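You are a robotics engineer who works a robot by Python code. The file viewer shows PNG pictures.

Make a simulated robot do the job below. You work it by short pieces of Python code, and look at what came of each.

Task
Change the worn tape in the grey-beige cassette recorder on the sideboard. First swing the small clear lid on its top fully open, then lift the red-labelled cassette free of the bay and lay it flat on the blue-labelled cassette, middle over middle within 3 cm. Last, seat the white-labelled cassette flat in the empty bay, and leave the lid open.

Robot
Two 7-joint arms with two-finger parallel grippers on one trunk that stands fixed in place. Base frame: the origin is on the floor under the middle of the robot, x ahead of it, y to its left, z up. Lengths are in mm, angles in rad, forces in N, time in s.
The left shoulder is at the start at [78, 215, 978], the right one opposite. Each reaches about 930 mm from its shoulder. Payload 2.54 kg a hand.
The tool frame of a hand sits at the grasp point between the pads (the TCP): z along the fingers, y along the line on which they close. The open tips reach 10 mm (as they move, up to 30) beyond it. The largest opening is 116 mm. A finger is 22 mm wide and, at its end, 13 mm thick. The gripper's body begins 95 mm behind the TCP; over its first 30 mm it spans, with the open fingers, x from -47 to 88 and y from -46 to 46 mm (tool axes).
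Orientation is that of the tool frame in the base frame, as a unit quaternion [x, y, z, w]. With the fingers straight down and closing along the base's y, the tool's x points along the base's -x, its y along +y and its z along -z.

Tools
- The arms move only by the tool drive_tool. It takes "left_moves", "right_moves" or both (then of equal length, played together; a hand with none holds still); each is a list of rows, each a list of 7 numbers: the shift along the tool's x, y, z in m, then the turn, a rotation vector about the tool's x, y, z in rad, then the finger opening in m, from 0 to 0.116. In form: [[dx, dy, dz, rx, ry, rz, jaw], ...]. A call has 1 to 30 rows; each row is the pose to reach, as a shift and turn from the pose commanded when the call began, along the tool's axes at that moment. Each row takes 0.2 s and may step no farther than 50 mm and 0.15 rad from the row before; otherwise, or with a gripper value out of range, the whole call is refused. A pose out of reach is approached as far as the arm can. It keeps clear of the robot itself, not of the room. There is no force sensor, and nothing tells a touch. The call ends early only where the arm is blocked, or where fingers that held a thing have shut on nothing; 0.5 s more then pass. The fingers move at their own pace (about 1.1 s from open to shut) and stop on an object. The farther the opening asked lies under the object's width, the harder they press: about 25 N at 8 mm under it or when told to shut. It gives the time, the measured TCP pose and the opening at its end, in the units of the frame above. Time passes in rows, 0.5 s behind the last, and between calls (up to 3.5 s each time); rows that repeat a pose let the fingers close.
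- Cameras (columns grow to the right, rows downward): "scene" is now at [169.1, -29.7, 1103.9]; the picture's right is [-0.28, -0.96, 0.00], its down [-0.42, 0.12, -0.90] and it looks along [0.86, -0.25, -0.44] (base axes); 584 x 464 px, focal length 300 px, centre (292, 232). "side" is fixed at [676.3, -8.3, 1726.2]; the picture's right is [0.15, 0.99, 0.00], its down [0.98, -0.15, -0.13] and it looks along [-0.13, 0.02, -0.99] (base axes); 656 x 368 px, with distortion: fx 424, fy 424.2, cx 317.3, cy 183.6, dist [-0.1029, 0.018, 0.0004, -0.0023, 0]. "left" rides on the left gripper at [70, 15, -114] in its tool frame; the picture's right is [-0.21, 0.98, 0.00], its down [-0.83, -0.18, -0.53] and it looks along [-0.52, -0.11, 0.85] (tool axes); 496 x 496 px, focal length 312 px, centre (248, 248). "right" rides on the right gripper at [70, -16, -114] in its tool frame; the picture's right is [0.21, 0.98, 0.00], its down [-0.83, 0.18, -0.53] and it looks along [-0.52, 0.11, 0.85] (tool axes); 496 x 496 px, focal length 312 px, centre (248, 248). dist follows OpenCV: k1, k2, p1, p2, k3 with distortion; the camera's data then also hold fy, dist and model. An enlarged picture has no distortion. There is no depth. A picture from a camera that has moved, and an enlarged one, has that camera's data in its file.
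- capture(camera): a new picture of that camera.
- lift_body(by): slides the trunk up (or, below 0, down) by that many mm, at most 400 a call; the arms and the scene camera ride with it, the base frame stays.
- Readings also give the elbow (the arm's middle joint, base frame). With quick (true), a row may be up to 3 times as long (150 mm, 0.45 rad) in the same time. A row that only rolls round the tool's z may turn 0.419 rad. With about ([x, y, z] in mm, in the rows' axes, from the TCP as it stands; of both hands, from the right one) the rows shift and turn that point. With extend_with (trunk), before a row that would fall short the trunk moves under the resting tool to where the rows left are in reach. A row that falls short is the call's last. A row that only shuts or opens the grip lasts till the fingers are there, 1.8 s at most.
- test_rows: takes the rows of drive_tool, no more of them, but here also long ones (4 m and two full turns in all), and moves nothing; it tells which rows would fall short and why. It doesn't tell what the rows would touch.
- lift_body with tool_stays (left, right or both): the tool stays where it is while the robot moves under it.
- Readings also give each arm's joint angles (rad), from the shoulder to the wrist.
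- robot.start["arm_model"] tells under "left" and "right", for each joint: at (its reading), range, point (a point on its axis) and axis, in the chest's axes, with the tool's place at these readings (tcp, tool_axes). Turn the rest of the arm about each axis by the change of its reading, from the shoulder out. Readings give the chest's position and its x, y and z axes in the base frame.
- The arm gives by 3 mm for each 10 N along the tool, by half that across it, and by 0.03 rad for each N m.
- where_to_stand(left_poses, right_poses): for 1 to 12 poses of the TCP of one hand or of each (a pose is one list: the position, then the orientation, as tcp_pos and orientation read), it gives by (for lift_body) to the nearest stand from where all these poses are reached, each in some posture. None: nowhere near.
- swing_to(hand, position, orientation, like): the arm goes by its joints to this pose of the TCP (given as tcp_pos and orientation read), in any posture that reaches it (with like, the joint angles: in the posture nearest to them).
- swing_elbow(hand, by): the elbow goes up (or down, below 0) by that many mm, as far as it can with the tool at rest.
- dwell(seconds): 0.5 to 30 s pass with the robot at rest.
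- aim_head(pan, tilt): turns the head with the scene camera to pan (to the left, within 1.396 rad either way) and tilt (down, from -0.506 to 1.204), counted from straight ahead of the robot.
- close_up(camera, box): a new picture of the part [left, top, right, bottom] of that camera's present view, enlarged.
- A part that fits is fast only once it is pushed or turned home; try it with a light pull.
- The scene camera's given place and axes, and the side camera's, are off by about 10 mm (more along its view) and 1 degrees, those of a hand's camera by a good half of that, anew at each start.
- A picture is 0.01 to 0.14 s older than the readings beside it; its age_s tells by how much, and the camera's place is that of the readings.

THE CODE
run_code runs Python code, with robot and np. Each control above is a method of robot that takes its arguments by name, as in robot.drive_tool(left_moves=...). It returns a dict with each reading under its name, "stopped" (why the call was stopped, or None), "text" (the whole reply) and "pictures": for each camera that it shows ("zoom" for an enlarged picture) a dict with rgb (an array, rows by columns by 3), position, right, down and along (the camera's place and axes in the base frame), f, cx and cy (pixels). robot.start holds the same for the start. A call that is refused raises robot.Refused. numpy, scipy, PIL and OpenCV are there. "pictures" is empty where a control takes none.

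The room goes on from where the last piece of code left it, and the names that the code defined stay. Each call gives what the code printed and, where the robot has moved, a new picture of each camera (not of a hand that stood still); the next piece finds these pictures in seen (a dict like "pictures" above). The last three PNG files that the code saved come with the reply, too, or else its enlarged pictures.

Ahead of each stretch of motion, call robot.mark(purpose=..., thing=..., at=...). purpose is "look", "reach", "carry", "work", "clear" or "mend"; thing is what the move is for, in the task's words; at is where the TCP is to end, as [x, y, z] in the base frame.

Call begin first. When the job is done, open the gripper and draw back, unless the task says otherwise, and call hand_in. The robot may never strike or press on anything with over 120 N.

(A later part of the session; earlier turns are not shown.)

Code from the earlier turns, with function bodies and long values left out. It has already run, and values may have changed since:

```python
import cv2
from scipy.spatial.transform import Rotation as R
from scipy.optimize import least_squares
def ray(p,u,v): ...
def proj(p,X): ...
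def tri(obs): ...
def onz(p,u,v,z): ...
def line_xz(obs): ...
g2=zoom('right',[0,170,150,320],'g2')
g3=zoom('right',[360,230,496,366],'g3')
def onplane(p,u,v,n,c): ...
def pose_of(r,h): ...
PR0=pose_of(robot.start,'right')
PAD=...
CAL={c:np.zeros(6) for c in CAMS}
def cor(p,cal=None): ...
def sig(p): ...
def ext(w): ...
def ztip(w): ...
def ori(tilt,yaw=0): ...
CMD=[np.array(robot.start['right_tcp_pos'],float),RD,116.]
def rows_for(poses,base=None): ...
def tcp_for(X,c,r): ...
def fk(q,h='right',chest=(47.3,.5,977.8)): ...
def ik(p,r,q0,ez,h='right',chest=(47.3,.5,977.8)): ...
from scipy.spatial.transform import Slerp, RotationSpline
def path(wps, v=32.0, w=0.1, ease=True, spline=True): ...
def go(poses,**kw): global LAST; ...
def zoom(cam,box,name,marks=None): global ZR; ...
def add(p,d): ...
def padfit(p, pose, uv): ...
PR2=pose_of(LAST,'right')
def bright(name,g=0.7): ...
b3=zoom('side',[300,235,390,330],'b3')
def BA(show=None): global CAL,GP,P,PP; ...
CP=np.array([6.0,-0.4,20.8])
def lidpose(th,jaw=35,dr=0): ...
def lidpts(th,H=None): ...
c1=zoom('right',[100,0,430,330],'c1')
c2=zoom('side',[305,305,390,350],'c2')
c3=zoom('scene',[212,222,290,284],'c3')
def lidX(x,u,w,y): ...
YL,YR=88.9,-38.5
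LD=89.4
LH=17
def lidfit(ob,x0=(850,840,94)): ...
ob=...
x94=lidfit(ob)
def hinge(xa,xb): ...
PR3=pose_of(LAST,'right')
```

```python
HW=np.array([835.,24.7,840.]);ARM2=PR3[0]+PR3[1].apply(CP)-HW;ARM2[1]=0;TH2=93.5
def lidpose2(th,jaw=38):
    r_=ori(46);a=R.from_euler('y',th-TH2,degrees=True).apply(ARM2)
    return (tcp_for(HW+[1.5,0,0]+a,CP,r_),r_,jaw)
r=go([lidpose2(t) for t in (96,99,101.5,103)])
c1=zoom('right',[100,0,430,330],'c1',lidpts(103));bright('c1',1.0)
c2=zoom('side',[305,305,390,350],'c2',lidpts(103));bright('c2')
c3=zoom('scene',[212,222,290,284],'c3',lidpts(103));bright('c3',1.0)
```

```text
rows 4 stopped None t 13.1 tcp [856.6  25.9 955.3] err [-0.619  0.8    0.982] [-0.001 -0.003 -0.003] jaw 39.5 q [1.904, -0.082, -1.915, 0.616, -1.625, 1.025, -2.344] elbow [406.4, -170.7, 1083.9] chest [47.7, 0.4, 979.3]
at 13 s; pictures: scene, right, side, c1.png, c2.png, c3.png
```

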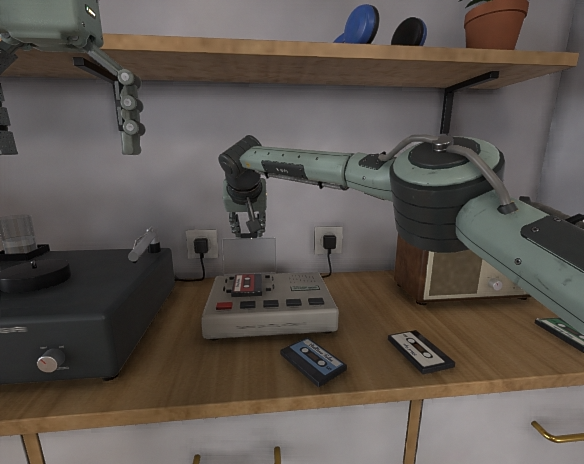

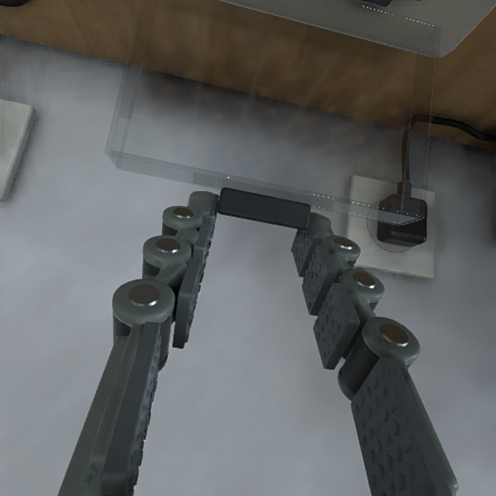

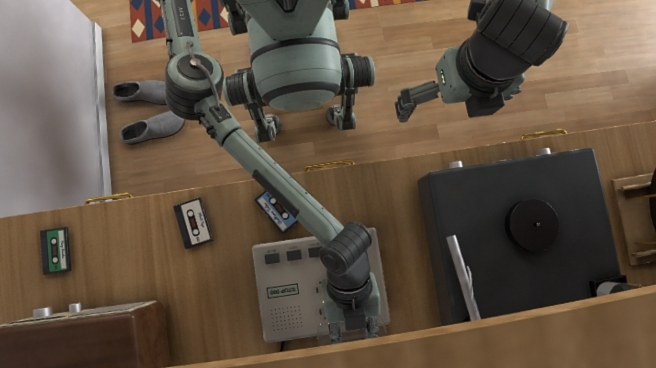

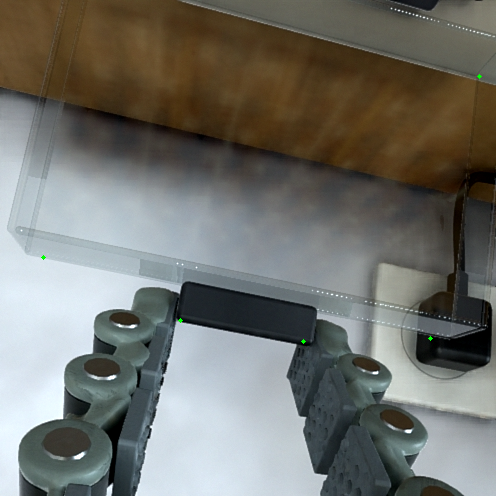

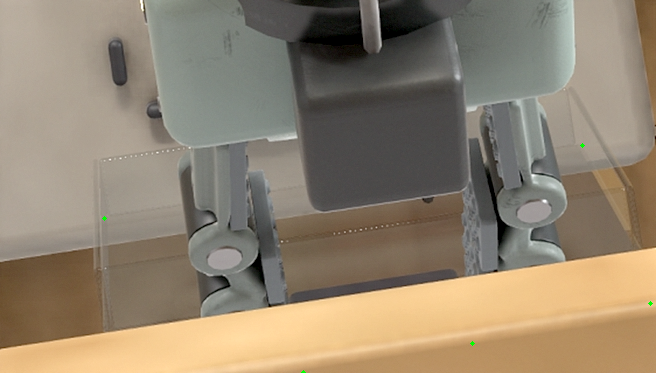

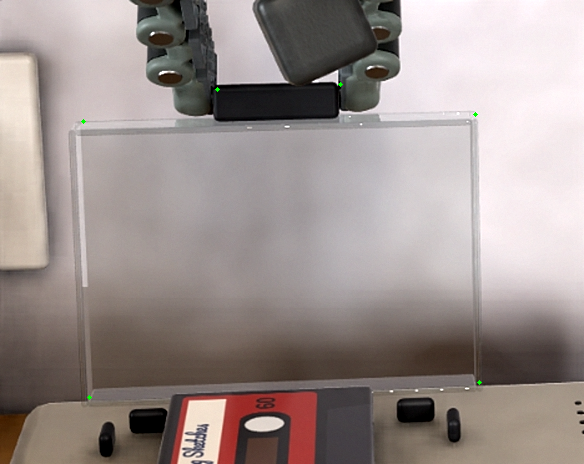

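```python
def ztip(w): return float(np.interp(w,[0,40,57,64,76,100,116],[23,25.3,24.2,22.6,19.3,12.2,5.1]))
r25=ori(25)
RG=tcp_for([780.5,28.7,839.2],[10.75,0,ztip(64)],r25);print(RG)
robot.mark(purpose='clear',thing='clear lid',at=[815,26,975])
p0=CMD[0].copy();r46=CMD[1]
r=go([(p0,r46,60),(p0+[-2,0,5],r46,66),(p0+[-10,0,13],r46,72),(p0+[-26,0,19],ori(44.5),78),(p0+[-46,0,19],ori(42),80)])
robot.mark(purpose='reach',thing='red-labelled cassette',at=[float(a) for a in RG])
ps=path([(np.array([778,28,945.]),ori(33),80),(RG+[-8,0,42],r25,80)],v=26,w=.08)
print(robot.test_rows(right_moves=rows_for(ps+[(RG,r25,80)]))['text'])
r=go(ps);PR4=pose_of(LAST,'right')
```

```text
[780.692  28.7   864.226]
rows 5 stopped None t 15.0 tcp [810.7  25.4 971.7] err [-0.519  0.3   -1.618] [ 0.003 -0.003 -0.003] jaw 79.9 q [1.995, 0.012, -1.895, 0.845, -1.599, 1.122, -2.248] elbow [399.7, -199.2, 1117.8] chest [48.2, 0.4, 979.3]
every row is in reach
rows 6 stopped None t 16.7 tcp [773.1  29.6 906.2] err [ 0.408  0.9   -0.026] [0.002 0.003 0.   ] jaw 79.9 q [1.904, -0.031, -1.838, 0.733, -1.44, 1.319, -2.379] elbow [409.7, -183.0, 1086.1] chest [48.2, 0.4, 979.3]
at 17 s; pictures: scene, right, side
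```

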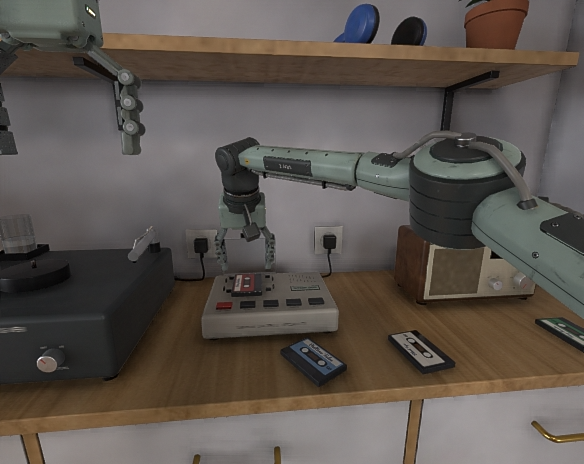

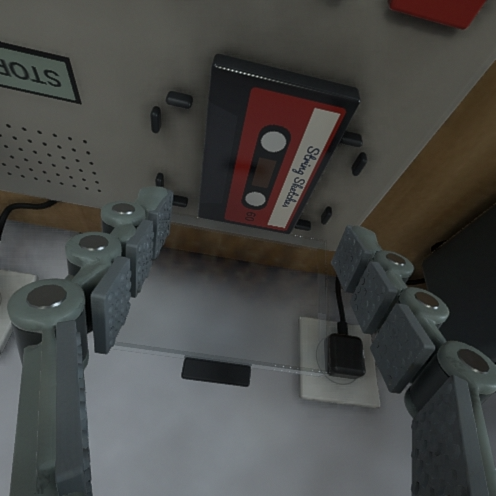

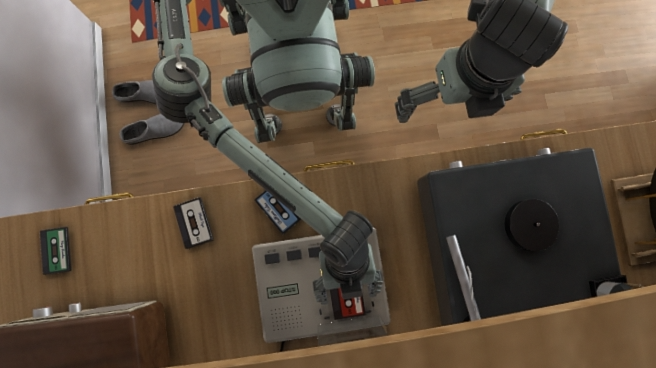

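```python
RP=[P[n] for n in P if n.startswith(('post','red'))]
def padpts(pose,w,c=0): return [pose[0]+pose[1].apply([sx*10.75,y*w/2+c,z]) for y in(-1,1) for z in (ztip(w),ztip(w)-23.3) for sx in(1,-1)]
d1=zoom('right',[130,40,390,300],'d1',RP+padpts(PR4,80));bright('d1')
d2=zoom('side',[300,255,390,345],'d2',RP);bright('d2')
d3=zoom('scene',[205,232,295,304],'d3',RP+padpts(PR4,80));bright('d3')
```

```text
at 17 s; pictures: d1.png, d2.png, d3.png
```

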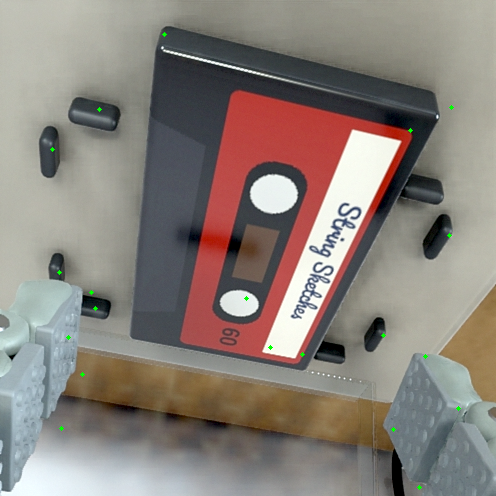

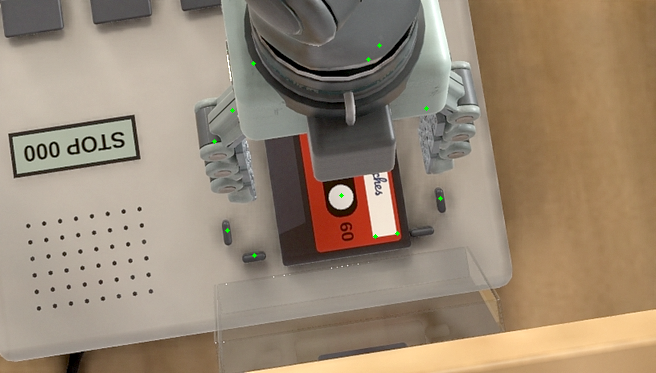

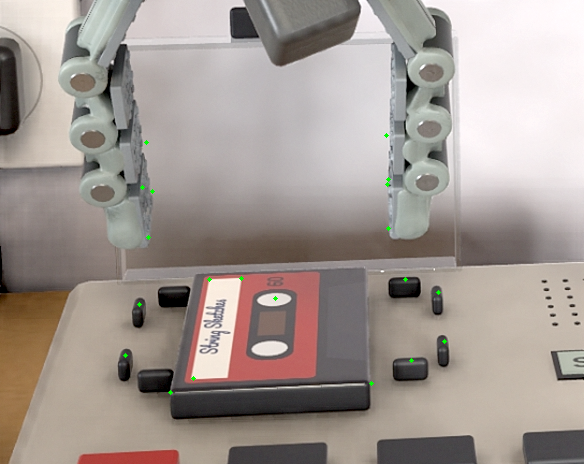

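```python
def shiftfit(p,d,PW=None):
    PW=PW or P
    def f(x): return np.concatenate([proj(cor(p),PW[k]+x)-uv for k,uv in d.items()])
    s=least_squares(f,np.zeros(3),loss='soft_l1',f_scale=2);print('shift',s.x,'res',np.abs(s.fun).max().round(1));return s.x
shiftfit(d1,dict(post_fr=(93,118),post_rf=(47,157),red_hub_back=(239,303),red_fr=(159,46),red_fl=(440,115),post_lf=(439,240),post_lb=(375,339),red_lab_fl=(401,140),red_lab_bl=(294,359),red_lab_br=(262,353)))
e1=zoom('right',[110,170,200,260],'e1');bright('e1')
e2=zoom('right',[315,210,405,300],'e2');bright('e2')
print(fk(LAST['right_joint angles'],chest=np.array(LAST['chest position']))[0],PR4[0],d3['position'])
```

```text
shift [ 2.633 -1.352  0.048] res 2.4
[772.486  28.98  907.228] [773.1  29.6 906.2] [ 175.7   -8.8 1126.6]
at 17 s; pictures: e1.png, e2.png
```

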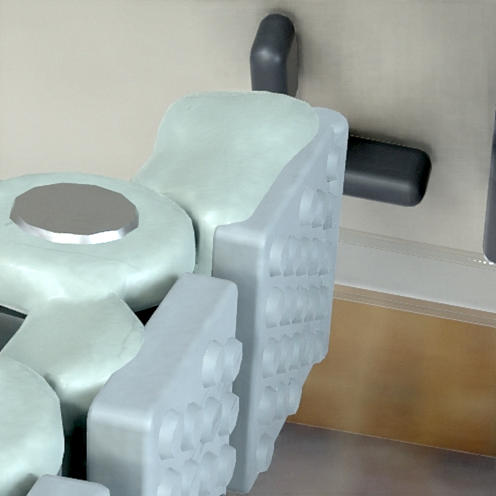

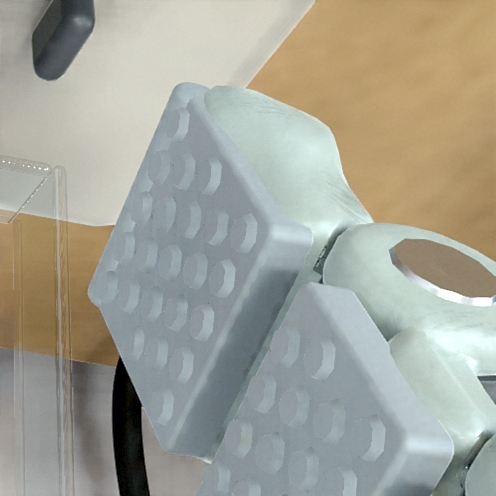

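```python
print(padfit(e1,PR4,[(349,114),(326,360),(264,234),(246,493)]),padfit(e2,PR4,[(178,81),(86,296),(271,222),(163,452)]))
RG=np.array([780.5,28.0,864.8])
ps=path([(RG+[-2,0,14],r25,80),(RG,r25,80)],v=18)
r=go(ps+[(RG,r25,55),(RG,r25,55)]);PR5=pose_of(LAST,'right')
d1=zoom('right',[100,70,420,390],'d1');bright('d1')
d3=zoom('scene',[205,240,295,312],'d3');bright('d3')
```

```text
(array([-42.05,  19.7 ,   0.05]), np.float64(10.2)) (array([37.75, 19.55, -0.01]), np.float64(7.4))
rows 7 stopped None t 19.3 tcp [780.5  28.8 865.8] err [0.  0.8 1. ] [-0.003  0.001 -0.003] jaw 64.0 q [1.843, -0.033, -1.861, 0.735, -1.47, 1.262, -2.367] elbow [416.1, -182.2, 1066.9] chest [47.9, 0.4, 979.3]
at 19 s; pictures: scene, right, side, d1.png, d3.png
```

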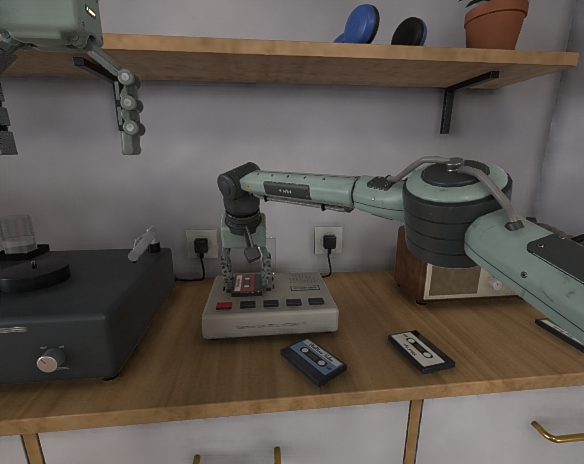

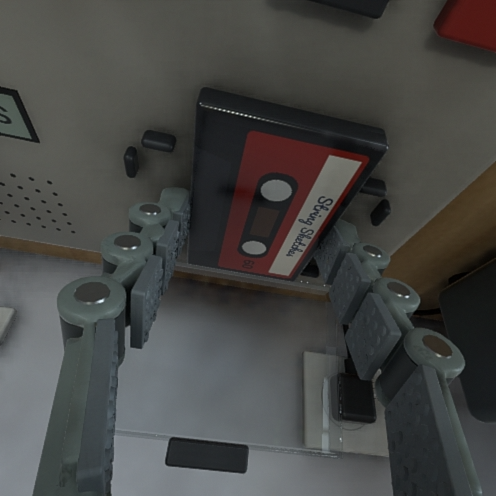

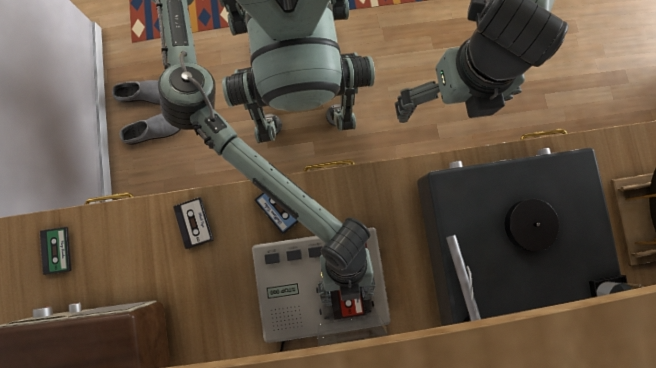

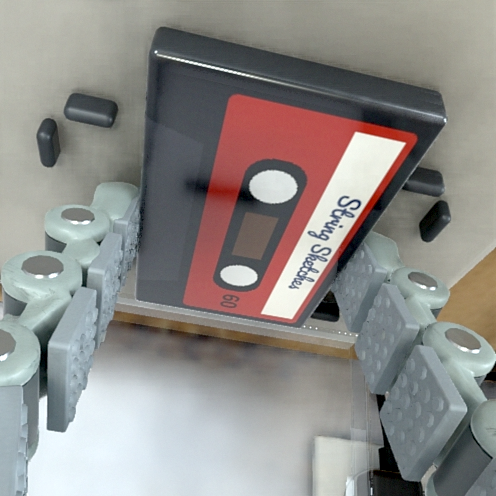

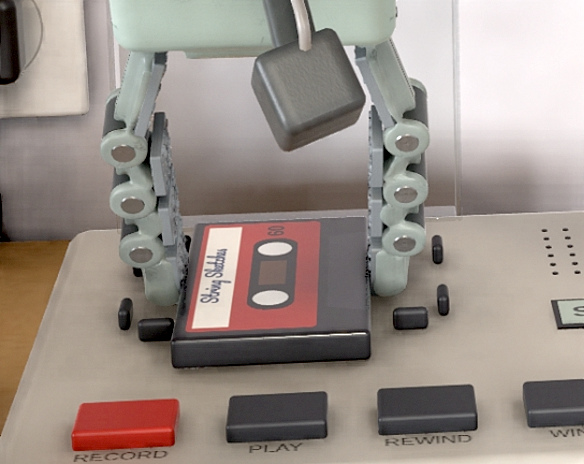

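```python
rb=ori(25,31.9)
BC=np.mean([P[k] for k in ['bl_fr','bl_fl','bl_bl','bl_br']],0)
BT=np.array([BC[0],BC[1],822.7])-R.from_euler('z',31.9,degrees=True).apply([3,-1.3,0]);print(BT)
robot.mark(purpose='carry',thing='red-labelled cassette',at=[float(a) for a in BT])
ps=path([(RG+[-4,-1,20],r25,55),(RG+[-35,-15,44],ori(25,4),55),(np.array([655,-50,903.]),ori(25,22),55),(BT+[3,2,52],rb,55),(BT+[0,0,20],rb,55)],v=30,w=.1)
print(robot.test_rows(right_moves=rows_for(ps+[(BT,rb,55)]))['text'])
r=go(ps);PR6=pose_of(LAST,'right')
BP=[P[n] for n in P if n.startswith('bl')]
d1=zoom('right',[100,10,420,330],'d1',BP);bright('d1')
d2=zoom('side',[235,170,325,255],'d2',BP);bright('d2')
d3=zoom('scene',[265,305,370,395],'d3',BP);bright('d3')
```

```text
[582.704 -84.956 822.7  ]
every row is in reach
rows 12 stopped None t 22.1 tcp [582.6 -84.3 841.7] err [-0.104  0.656 -1.   ] [ 0.001  0.003 -0.002] jaw 64.0 q [2.005, 0.719, -1.88, 1.899, -1.522, 1.093, -2.51] elbow [331.4, -430.7, 1089.8] chest [47.9, 0.9, 978.0]
at 22 s; pictures: scene, right, side, d1.png, d2.png, d3.png
```

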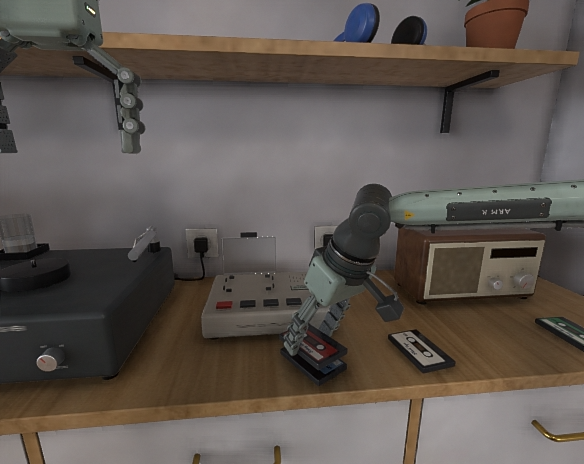

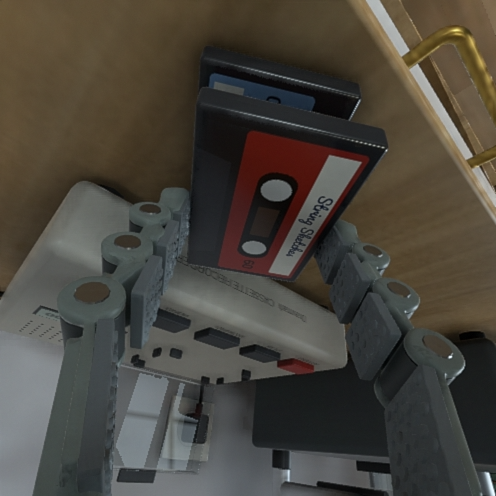

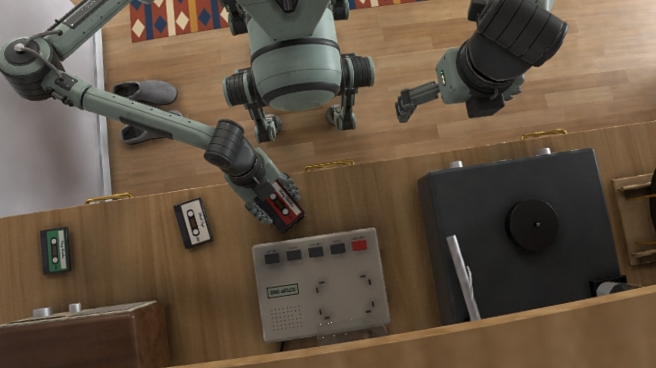

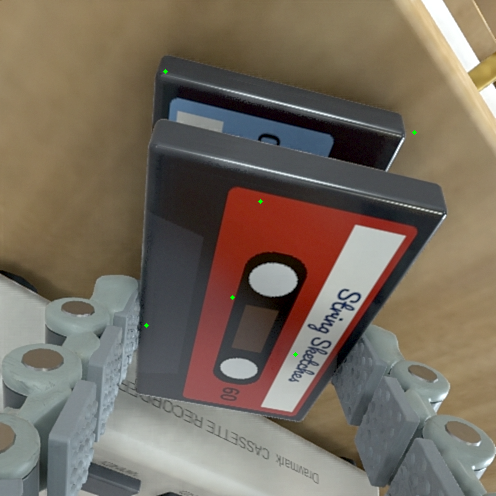

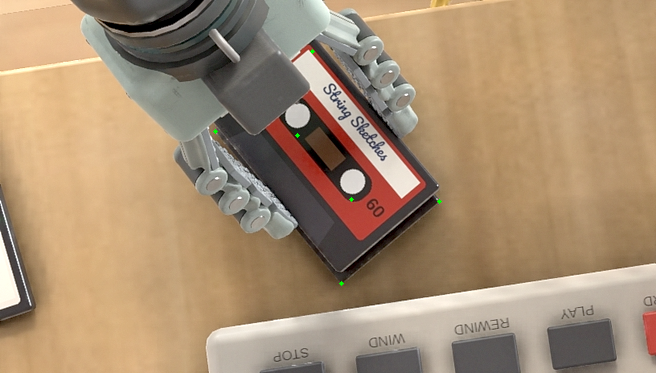

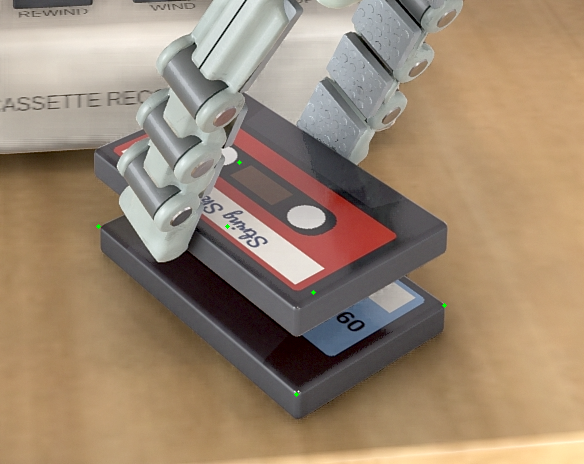

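```python
def zat(p,u,v,xy):
    o,d=ray(cor(p),u,v);t=(np.array(xy)-o[:2])@d[:2]/(d[:2]@d[:2]);return (o+t*d).round(1)
for uv in [(299,309),(299,338),(299,393),(299,419)]: print(zat(d3,*uv,P['bl_fl'][:2]))
for uv in [(448,224),(447,249),(444,305),(443,329)]: print(zat(d3,*uv,P['bl_fr'][:2]))
for uv in [(94,152),(95,175),(101,228),(102,250)]: print(zat(d3,*uv,P['bl_bl'][:2]))
print(tri([(cor(d3),299,309),(cor(d1),447,213)]),tri([(cor(d3),448,224),(cor(d1),150,147)]))
print(tri([(cor(d3),299,393),(cor(d1),405,135)]),tri([(cor(d3),444,305),(cor(d1),158,77)]))
f1=zoom('side',[305,262,385,330],'f1',[P[n] for n in P if n.startswith('post')]);bright('f1')
f2=zoom('scene',[214,262,284,304],'f2',[P[n] for n in P if n.startswith('post')]);bright('f2')
```

```text
[527.5 -83.9 822.1]
[527.4 -84.1 812.4]
[527.3 -84.6 793.7]
[527.3 -84.8 784.7]
[ 560.6 -137.2  822.4]
[ 560.5 -137.3  813.5]
[ 560.5 -137.3  793.1]
[ 560.5 -137.4  784.3]
[611.5 -30.5 821.5]
[611.5 -30.7 812.7]
[611.4 -32.6 792.1]
[611.3 -32.9 783.5]
(array([524.998, -82.882, 824.915]), array([0.728, 0.728])) (array([ 559.271, -136.27 ,  823.915]), array([0.572, 0.572]))
(array([529.316, -84.647, 792.379]), array([0.457, 0.457])) (array([ 563.441, -137.816,  791.168]), array([0.501, 0.501]))
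at 22 s; pictures: f1.png, f2.png
```

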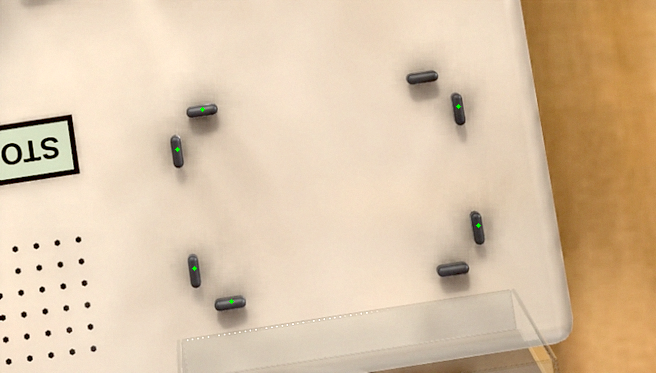

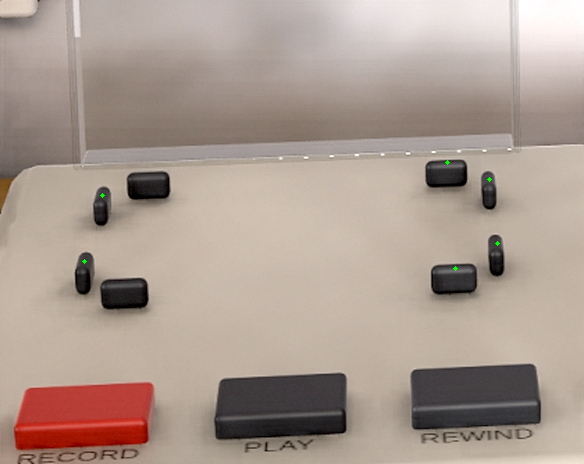

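```python
BT2=BT+[0.8,-0.5,0.8]
r=go([(BT2+[0,0,11],rb,55),(BT2+[0,0,4],rb,55),(BT2+[0,0,1],rb,55),(BT2,rb,55)])
d3=zoom('scene',[265,305,370,395],'d3',BP);bright('d3')
WC=np.mean([P[k] for k in ['wh_fr','wh_fl','wh_bl','wh_br']],0);WY=9.4
rw=ori(-25,WY-90);rbay=ori(-25,-180)
fw=R.from_euler('z',WY+90,degrees=True).apply([1,0,0])
WG=tcp_for(np.array([WC[0],WC[1],784.7])-4.5*fw,[-10.75,0,ztip(100)],rw);print(WC,WG)
BG=tcp_for([788.5-4.5,25,839.2],[-10.75,0,ztip(100)],rbay);print(BG)
print(robot.test_rows(right_moves=rows_for([(BT2+[0,0,40],rb,80),(WG+[0,0,55],rw,116),(WG,rw,116),(WG+[0,0,80],rw,100),(np.array([690,-130,910.]),ori(-25,-130),100),(BG+[-5,0,40],rbay,100),(BG,rbay,100)]))['text'])
```

```text
rows 4 stopped None t 23.4 tcp [583.4 -85.2 823.7] err [-0.104  0.256  0.2  ] [ 0.001  0.003 -0.002] jaw 64.0 q [1.974, 0.721, -1.894, 1.904, -1.559, 1.068, -2.498] elbow [333.9, -431.5, 1079.6] chest [47.9, 0.9, 977.9]
[ 590.854 -276.68   793.29 ] [ 590.84  -276.594  800.3  ]
[788.587  25.    854.8  ]
right hand would fall short: row 6, 7 (row 6: joint 7 at its end (1 is at the shoulder); short by 91.0 mm and 2.705 rad; another posture of the arm reaches the last pose; with extend_with the robot looks for a place from which the rows are in reach)
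at 23 s; pictures: scene, right, side, d3.png
```

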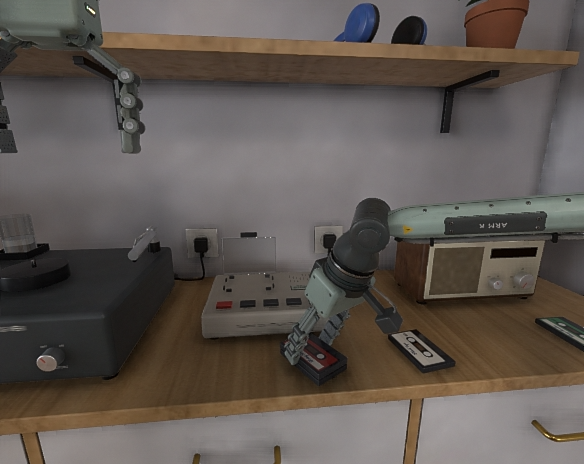

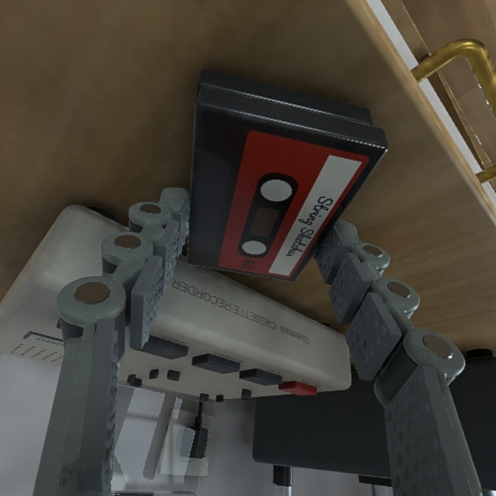

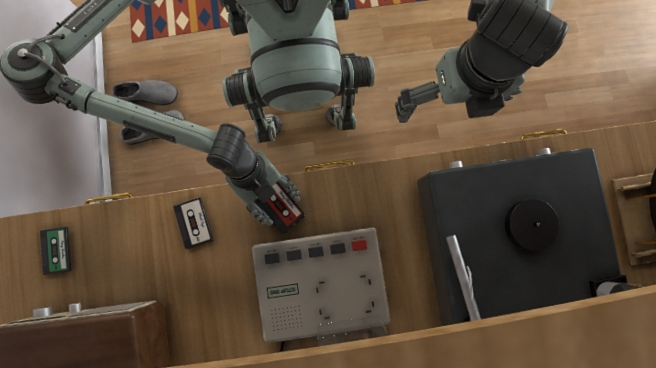

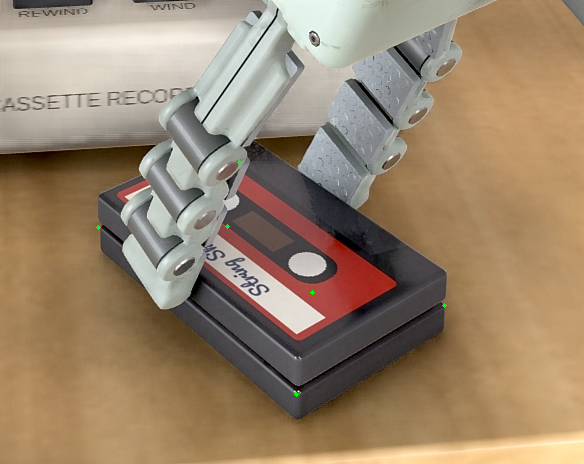

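```python
seq=[(BT2+[0,0,40],rb,80),(WG+[0,0,55],rw,116),(WG,rw,116),(WG+[0,0,80],rw,100),(np.array([690,-130,910.]),ori(-25,-130),100),(BG+[-5,0,40],rbay,100),(BG,rbay,100)]
rows=rows_for(seq)
for rr in rows[-2:]:
    v=np.array(rr[3:6]);n=np.linalg.norm(v);rr[3:6]=[float(a) for a in v*(n-2*np.pi)/n]
print(np.array(rows))
try: print(robot.test_rows(right_moves=rows)['text'])
except robot.Refused as e: print(e)
q=np.array(LAST['right_joint angles'])
for p,r_,w in seq:
    q,e,el=ik(p,r_,q,1070);print(q.round(2),round(e,1),el.round())
```

```text
[[-0.017 -0.    -0.036  0.     0.     0.     0.08 ]
 [ 0.072 -0.166 -0.069 -0.     0.567  2.008  0.116]
 [ 0.096 -0.166 -0.019 -0.     0.567  2.008  0.116]
 [ 0.062 -0.166 -0.092 -0.     0.567  2.008  0.1  ]
 [-0.097 -0.094 -0.05  -0.     0.192  2.849  0.1  ]
 [-0.237 -0.012  0.032  0.    -0.437  3.619  0.1  ]
 [-0.224 -0.015  0.07   0.    -0.437  3.619  0.1  ]]
every row is in reach
[ 1.93  0.74 -1.73  1.88 -1.54  1.21 -2.53] 0.0 [ 333. -435. 1070.]
[ 2.03  0.92 -2.03  1.37 -0.86  1.46 -1.39] 0.0 [ 284. -482. 1070.]
[ 2.03  0.9  -2.19  1.4  -0.8   1.31 -1.46] 0.0 [ 288. -479. 1070.]
[ 2.02  0.92 -1.95  1.34 -0.88  1.53 -1.35] 0.0 [ 285. -482. 1070.]
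[ 1.9   0.64 -1.68  1.33 -1.26  1.28 -0.18] 0.0 [ 356. -406. 1070.]
[ 1.85 -0.05 -1.77  0.66 -1.52  1.33  0.72] 0.0 [ 414. -178. 1070.]
[ 1.86 -0.06 -1.99  0.69 -1.34  1.2   0.74] 0.0 [ 413. -174. 1070.]
at 23 s; pictures: scene, side
```

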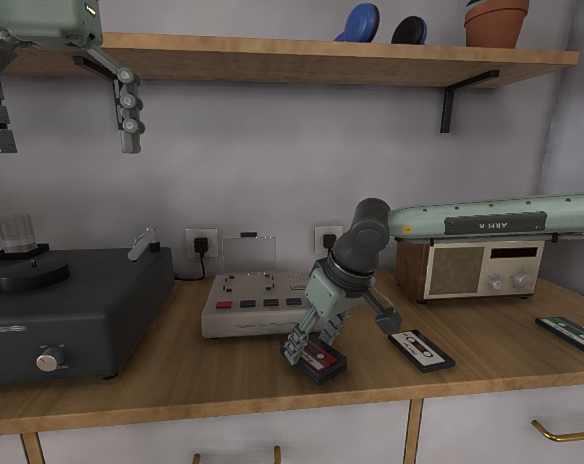

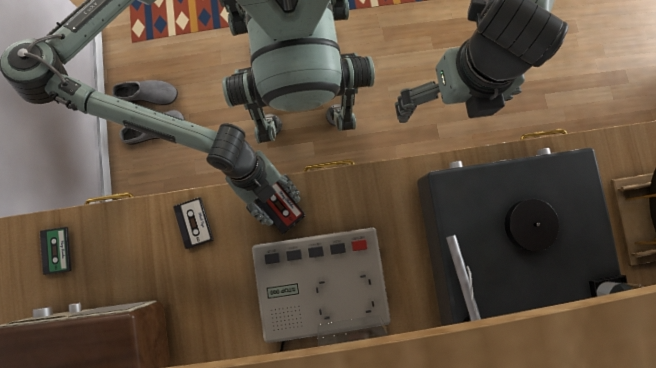

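```python
robot.mark(purpose='clear',thing='red-labelled cassette',at=[float(a) for a in BT2+[-4,-6,36]])
r=go([(BT2,rb,80),(BT2+[0,0,6],rb,83),(BT2+[-1,-1,20],rb,87),(BT2+[-4,-6,36],rb,92)])
robot.mark(purpose='reach',thing='white-labelled cassette',at=[float(a) for a in WG])
sl=Slerp([0,1],R.concatenate([rb,rw]))
ps=path([(np.array([580,-175,878.]),sl(.45),116),(WG+[0,0,48],rw,116)],v=30,w=.135)
r=go(ps);PR7=pose_of(LAST,'right')
WP=[P[n] for n in P if n.startswith('wh')]
w1=zoom('right',[60,0,460,400],'w1',WP+padpts(PR7,116));bright('w1')
w2=zoom('side',[150,165,320,270],'w2',WP+BP);bright('w2')
w3=zoom('scene',[365,280,485,385],'w3',WP+padpts(PR7,116));bright('w3')
```

```text
rows 4 stopped None t 25.3 tcp [579.8 -91.4 859.1] err [ 0.296  0.056 -0.4  ] [ 0.001  0.003 -0.002] jaw 91.7 q [2.021, 0.744, -1.85, 1.897, -1.492, 1.131, -2.536] elbow [323.7, -438.3, 1087.4] chest [48.0, 0.9, 977.9]
rows 18 stopped None t 29.2 tcp [ 590.9 -276.5  848.9] err [0.06  0.094 0.6  ] [-0.     0.002  0.002] jaw 115.7 q [2.002, 0.929, -2.002, 1.372, -0.88, 1.456, -1.379] elbow [286.5, -483.1, 1067.1] chest [47.0, 0.1, 977.6]
at 29 s; pictures: scene, right, side, w1.png, w2.png, w3.png
```

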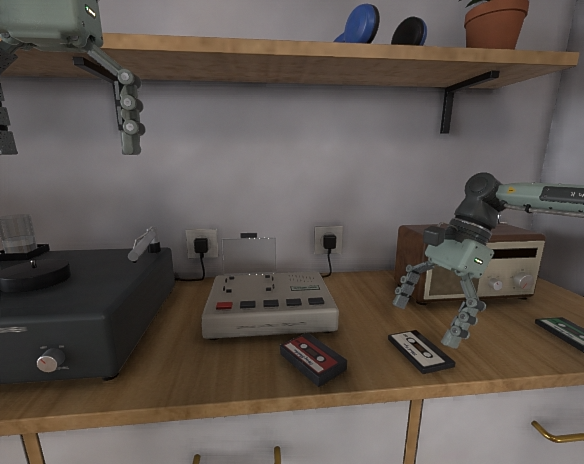

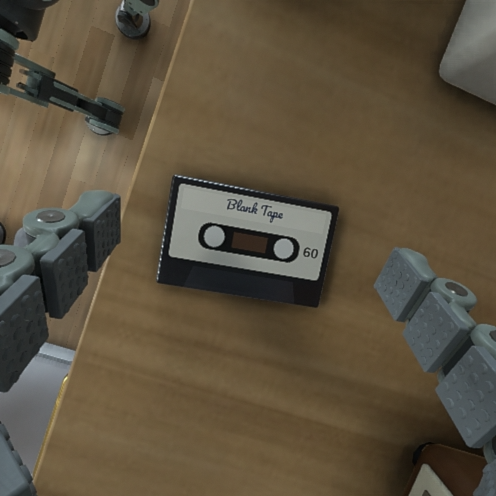

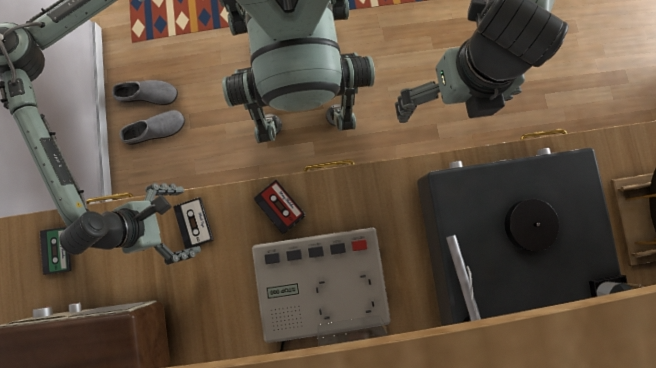

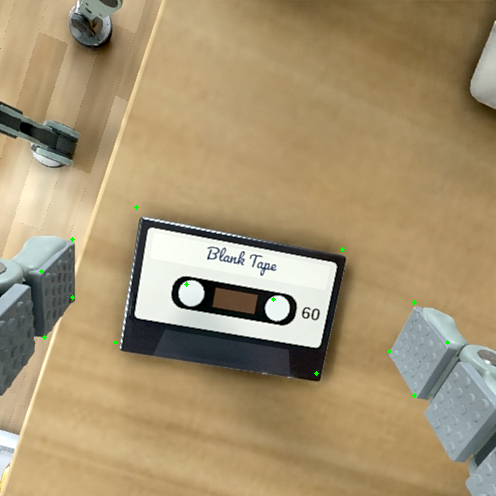

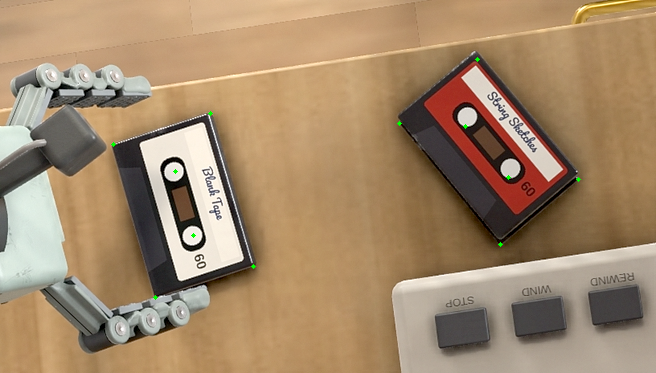

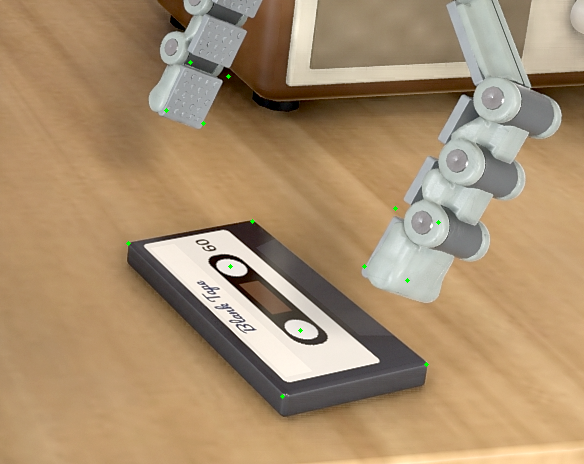

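```python
add(d1,dict(bl_fl=(405,135),bl_fr=(158,77)))
w1=zoom('right',[145,140,350,345],'w1');bright('w1')
w2=zoom('side',[135,175,235,270],'w2');bright('w2')
def hubs(p,guess,rad):
    g=cv2.cvtColor(p['rgb'],cv2.COLOR_RGB2GRAY);out=[]
    for u,v in guess:
        u=int(u);v=int(v);th=0.55*np.median(g[v-2:v+3,u-2:u+3])
        n,lab,st,ce=cv2.connectedComponentsWithStats((g>th).astype('uint8'),connectivity=4)
        k=lab[v,u];out.append(ce[k]+.5);print(st[k],ce[k]+.5)
    return out
hh=hubs(w1,[((214-145)*496/205,(236-140)*496/205),((284-145)*496/205,(248-140)*496/205)],20)
for X in padpts(PR7,116): print(proj(cor(w2),X).round(),proj(cor(w3),X).round())
```

```text
[ 143  208   50   51 1932] [167.71  233.447]
[ 312  238   47   49 1800] [335.653 262.852]
[324.  71.] [364. 266.]
[295.  84.] [407. 280.]
[293.  72.] [395. 208.]
[263.  85.] [438. 222.]
[383. 279.] [166. 110.]
[352. 291.] [203. 123.]
[353. 286.] [190.  62.]
[322. 297.] [228.  76.]
at 29 s; pictures: w1.png, w2.png
```

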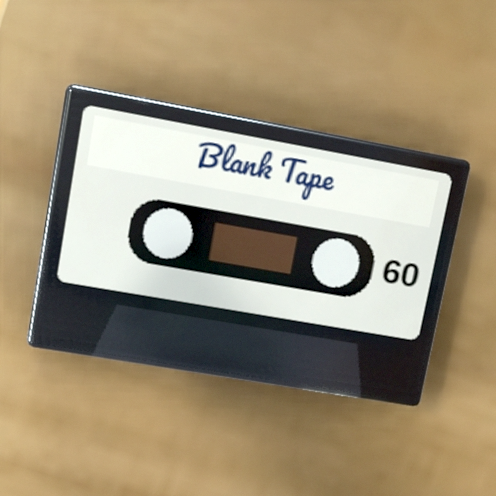

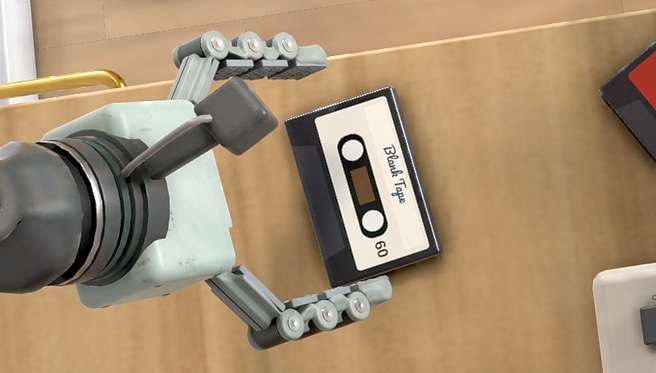

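```python
add(w1,dict(wh_hub_f=tuple(hh[0]),wh_hub_b=tuple(hh[1]),wh_fl=(68,85),wh_bl=(470,162),wh_br=(417,406),wh_fr=(27,345)))
PAD+=[(w2,328,68,PR7,1,-58,0),(w2,387,275,PR7,1,58,0),(w3,200,128,PR7,-1,58,0),(w3,162,115,PR7,1,58,0),(w3,225,79,PR7,-1,58,1)]
Pold=dict(P);CALold=dict(CAL)
BA()
def casfit(p,corners,x0,free=False):
    # corners order: top-left, top-right, bottom-right, bottom-left as the label reads
    M=np.array([[-50,32,-1.3],[50,32,-1.3],[50,-32,-1.3],[-50,-32,-1.3]])
    def f(x):
        Rm=R.from_euler('z',x[3],degrees=True)
        if free: Rm=Rm*R.from_euler('xy',x[4:6],degrees=True)
        return (proj(cor(p),x[:3]+Rm.apply(M))-np.array(corners)).ravel()
    s=least_squares(f,list(x0)+([0,0] if free else []));print(s.x.round(2),s.fun.round(1));return s.x
cw=[(67,84),(471,161),(418,407),(26,346)]
casfit(w1,cw,[590,-277,794,9]);casfit(w1,cw,[590,-277,794,9],True)
print(padfit(g2,PR0,[(397,81),(397,240),(309,167),(318,338)]),padfit(g3,PR0,[(127,64),(50,210),(226,187),(131,335)]))
```

```text
rms 0.888126813319249 pad [ 10.874   7.917 -15.232] {'r1-': array([-41.349,  21.864,   0.048]), 'r1+': array([35.148, 21.955, -0.035]), 'r2-': array([-29.766,  27.843,   0.028]), 'r2+': array([28.554, 27.271, -0.018])}
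side [-2.593  1.944 11.591] [ 0.445 -0.3   -0.251]
scene [ -3.452  10.67  -20.241] [0.107 1.433 0.286]
right [-5.007 -2.372  7.886] [0.582 0.019 0.525]
left [ 5.062  6.737 11.517] [-0.565 -0.004 -0.137]
post_fr [755.  -17.2 843.8] [1.0, 0.8, 0.8, 1.5, 1.1, 3.6, 1.7, 0.7]
post_br [825.8 -17.2 844.2] [0.5, 0.5, 0.7, 0.9, 0.2, 3.6, 2.3, 0.4]
post_rf [768.2 -28.8 844.3] [1.2, 1.4, 3.5, 1.2, 0.9, 3.0, 1.3, 0.7]
post_rb [811.8 -28.7 844.2] [0.9, 2.4, 2.9, 1.7, 0.4, 2.7, 2.2, 1.5]
post_lf [768.1  78.4 844.1] [1.1, 0.9, 1.6, 1.9, 0.5, 4.3, 1.9, 0.9]
post_lb [812.1  78.3 844.1] [1.4, 0.4, 1.6, 2.7, 0.5, 3.6, 3.1, 1.3]
red_hub_back [803.1  29.5 848. ] [0.9, 2.2, 1.6, 1.6, 2.7, 1.6, 0.7]
red_fr [733.4  -3.6 846.3] [2.8, 0.6, 3.3, 2.9, 1.6, 3.5, 1.0]
red_fl [733.8  60.3 846.1] [1.4, 2.8, 1.5, 4.0, 1.5, 3.0, 0.5]
red_lab_fl [740.1  53.4 847.7] [0.3, 4.0, 5.4, 0.8, 4.4, 2.1]
red_lab_bl [825.3  54.2 847.4] [0.6, 5.8, 2.9, 2.0, 5.1, 1.7, 4.0]
red_lab_br [825.   42.8 847.3] [0.7, 0.5, 2.7, 1.7, 0.7, 2.6, 3.4]
tab_fr [737.4   4.9 863.8] [1.6, 0.8, 1.4, 1.8, 0.9, 3.5, 0.4, 1.7]
tab_fl [738.   44.7 863.5] [0.7, 0.7, 1.0, 2.4, 0.8, 3.8, 1.3, 0.2]
lid_fr [748.7 -39.5 864.1] [2.2, 1.2, 2.9, 1.6, 0.9, 2.7, 0.8, 1.2]
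lid_br [837.1 -38.6 854.1] [0.8, 1.8, 3.1, 3.1, 4.5]
lid_fl [747.4  88.3 864.3] [0.8, 1.4, 1.8, 3.9, 1.5]
lid_bl [837.2  88.7 854.3] [0.2, 1.3, 2.6, 1.6, 1.6]
wh_hub_f [ 572.6 -281.1  791.4] [1.0, 2.4, 1.4, 0.3, 0.6]
wh_hub_b [ 613.8 -274.1  792.1] [1.3, 1.7, 1.3, 0.5, 0.9]
wh_fr [ 549.7 -318.   790.8] [0.6, 2.3, 1.2, 0.4, 1.1]
wh_fl [ 539.3 -255.9  790. ] [0.7, 1.8, 1.5, 0.2, 1.3]
wh_bl [ 637.3 -239.5  790.3] [0.8, 2.1, 1.1, 0.5, 0.1]
wh_br [ 647.7 -301.8  790.2] [0.8, 1.4, 2.1, 0.2, 1.2]
bl_hub_f [571.2 -97.6 792. ] [0.4, 0.5, 0.9, 0.6, 1.2]
bl_hub_b [606.8 -75.5 792.3] [0.8, 0.5, 0.9, 0.6, 1.9]
bl_fr [ 563.3 -137.8  790.7] [1.1, 4.8, 1.1, 1.3, 0.9, 0.9]
bl_fl [530.2 -84.4 790. ] [1.1, 1.6, 2.2, 0.6, 1.1, 0.5]
bl_bl [614.2 -32.2 790.1] [0.9, 0.9, 0.6, 1.0, 0.6]
bl_br [647.2 -86.  789.8] [0.8, 0.2, 0.8, 1.4]
[ 593.53 -279.08  791.23    9.59] [ 0.  -0.8 -0.5  0.3  0.1  0.   0.3  0.6]
[ 593.4  -279.14  791.11    9.64    0.25   -0.6 ] [-0.3 -0.4 -0.3  0.1  0.1  0.3  0.5  0.1]
(array([-58.64,   9.82,   0.04]), np.float64(4.5)) (array([57.93,  8.09, -0.03]), np.float64(4.2))
at 29 s; pictures: none, as the robot has not moved
```

```python
def ztip(w): return 3.3+float(np.interp(w,[0,40,57,64,76,100,116],[23,25.3,24.2,22.6,19.3,12.2,5.1]))
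WY=9.6;rw=ori(-25,WY-90);fw=R.from_euler('z',WY+90,degrees=True).apply([1,0,0])
WG=tcp_for(np.array([593.5,-279.0,781.5])-4.5*fw,[-10.85,-0.8,ztip(100)],rw)-[0,0,.3];print(WG)
ps=path([(WG+[0,0,22],rw,116),(WG,rw,116)],v=20)
r=go(ps+[(WG,rw,91),(WG,rw,91)]);PR8=pose_of(LAST,'right')
w4=zoom('right',[90,85,410,405],'w4');bright('w4')
w5=zoom('scene',[370,300,475,385],'w5');bright('w5')
```

```text
[ 594.492 -280.067  799.833]
rows 7 stopped None t 31.8 tcp [ 595.3 -279.   801.1] err [0.808 1.067 1.267] [-0.001  0.     0.001] jaw 99.9 q [1.916, 0.935, -2.004, 1.375, -0.909, 1.382, -1.417] elbow [290.0, -488.7, 1048.4] chest [46.8, 0.2, 977.6]
at 32 s; pictures: scene, right, side, w4.png, w5.png
```

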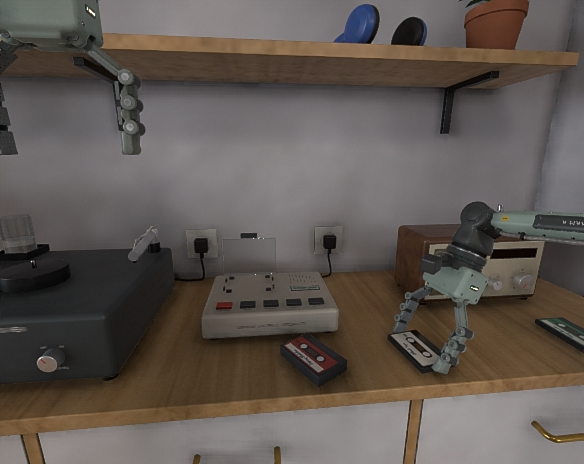

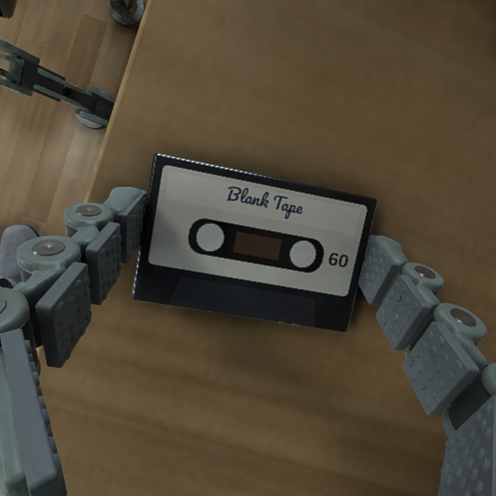

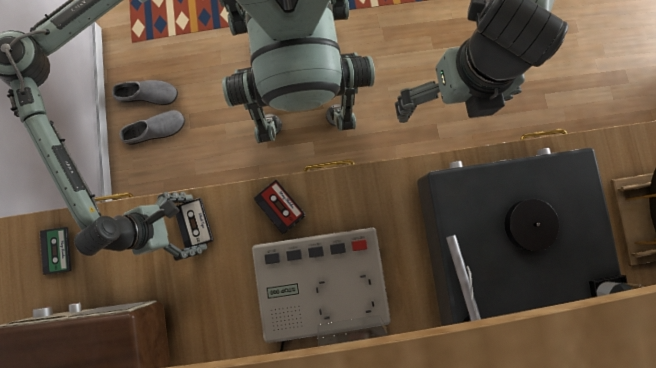

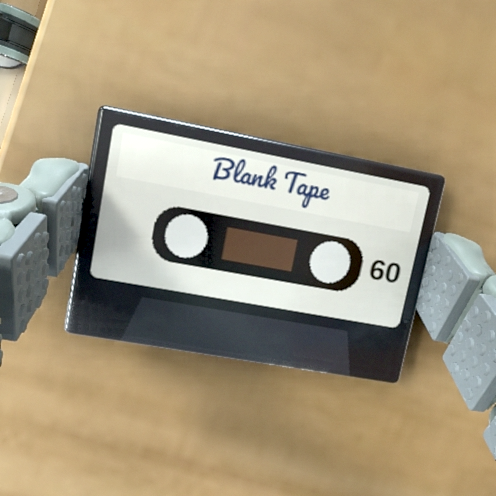

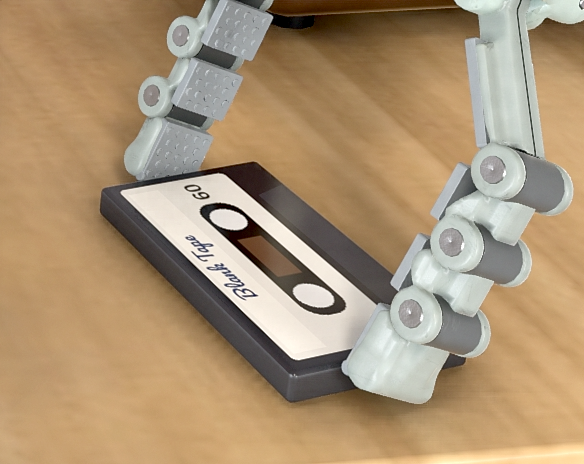

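```python
xw=casfit(w4,[(99,105),(445,177),(399,383),(64,331)],[590,-277,794,9],True)
CW=PR8[1].inv().apply(xw[:3]-PR8[0]);print(CW)
BG=tcp_for([790.7,24.6,847.8],CW,rbay);print(BG)
robot.mark(purpose='carry',thing='white-labelled cassette',at=[float(a) for a in BG])
ps=path([(WG+[0,2,28],rw,91),(np.array([622,-228,888.]),ori(-25,-102),91),(np.array([700,-85,903.]),ori(-25,-150),91),(np.array([768,12,896.]),ori(-25,-177),91),(BG+[-1,0,20],rbay,91)],v=32,w=.125)
print(robot.test_rows(right_moves=rows_for(ps+[(BG,rbay,91)]))['text'])
r=go(ps);PR9=pose_of(LAST,'right')
POSTS=[P[n] for n in P if n.startswith('post')]
k1=zoom('right',[90,85,410,405],'k1',POSTS);bright('k1')
k2=zoom('side',[305,262,385,330],'k2',POSTS);bright('k2')
k3=zoom('scene',[210,250,290,305],'k3',POSTS);bright('k3')
```

```text
[ 593.5  -279.27  790.01    9.51   -0.57   -0.71] [ 0.7 -0.2  0.1 -1.4 -1.2  1.   0.3  0.7]
[-4.641 -1.809 10.072]
[790.65   22.791 858.89 ]
every row is in reach
rows 18 stopped None t 35.9 tcp [791.4  23.6 877.3] err [ 1.75   0.809 -1.59 ] [-0.001 -0.001  0.004] jaw 99.9 q [1.939, -0.103, -2.157, 0.646, -1.129, 1.176, 0.677] elbow [403.9, -162.0, 1092.6] chest [48.2, 0.7, 977.8]
at 36 s; pictures: scene, right, side, k1.png, k2.png, k3.png
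```

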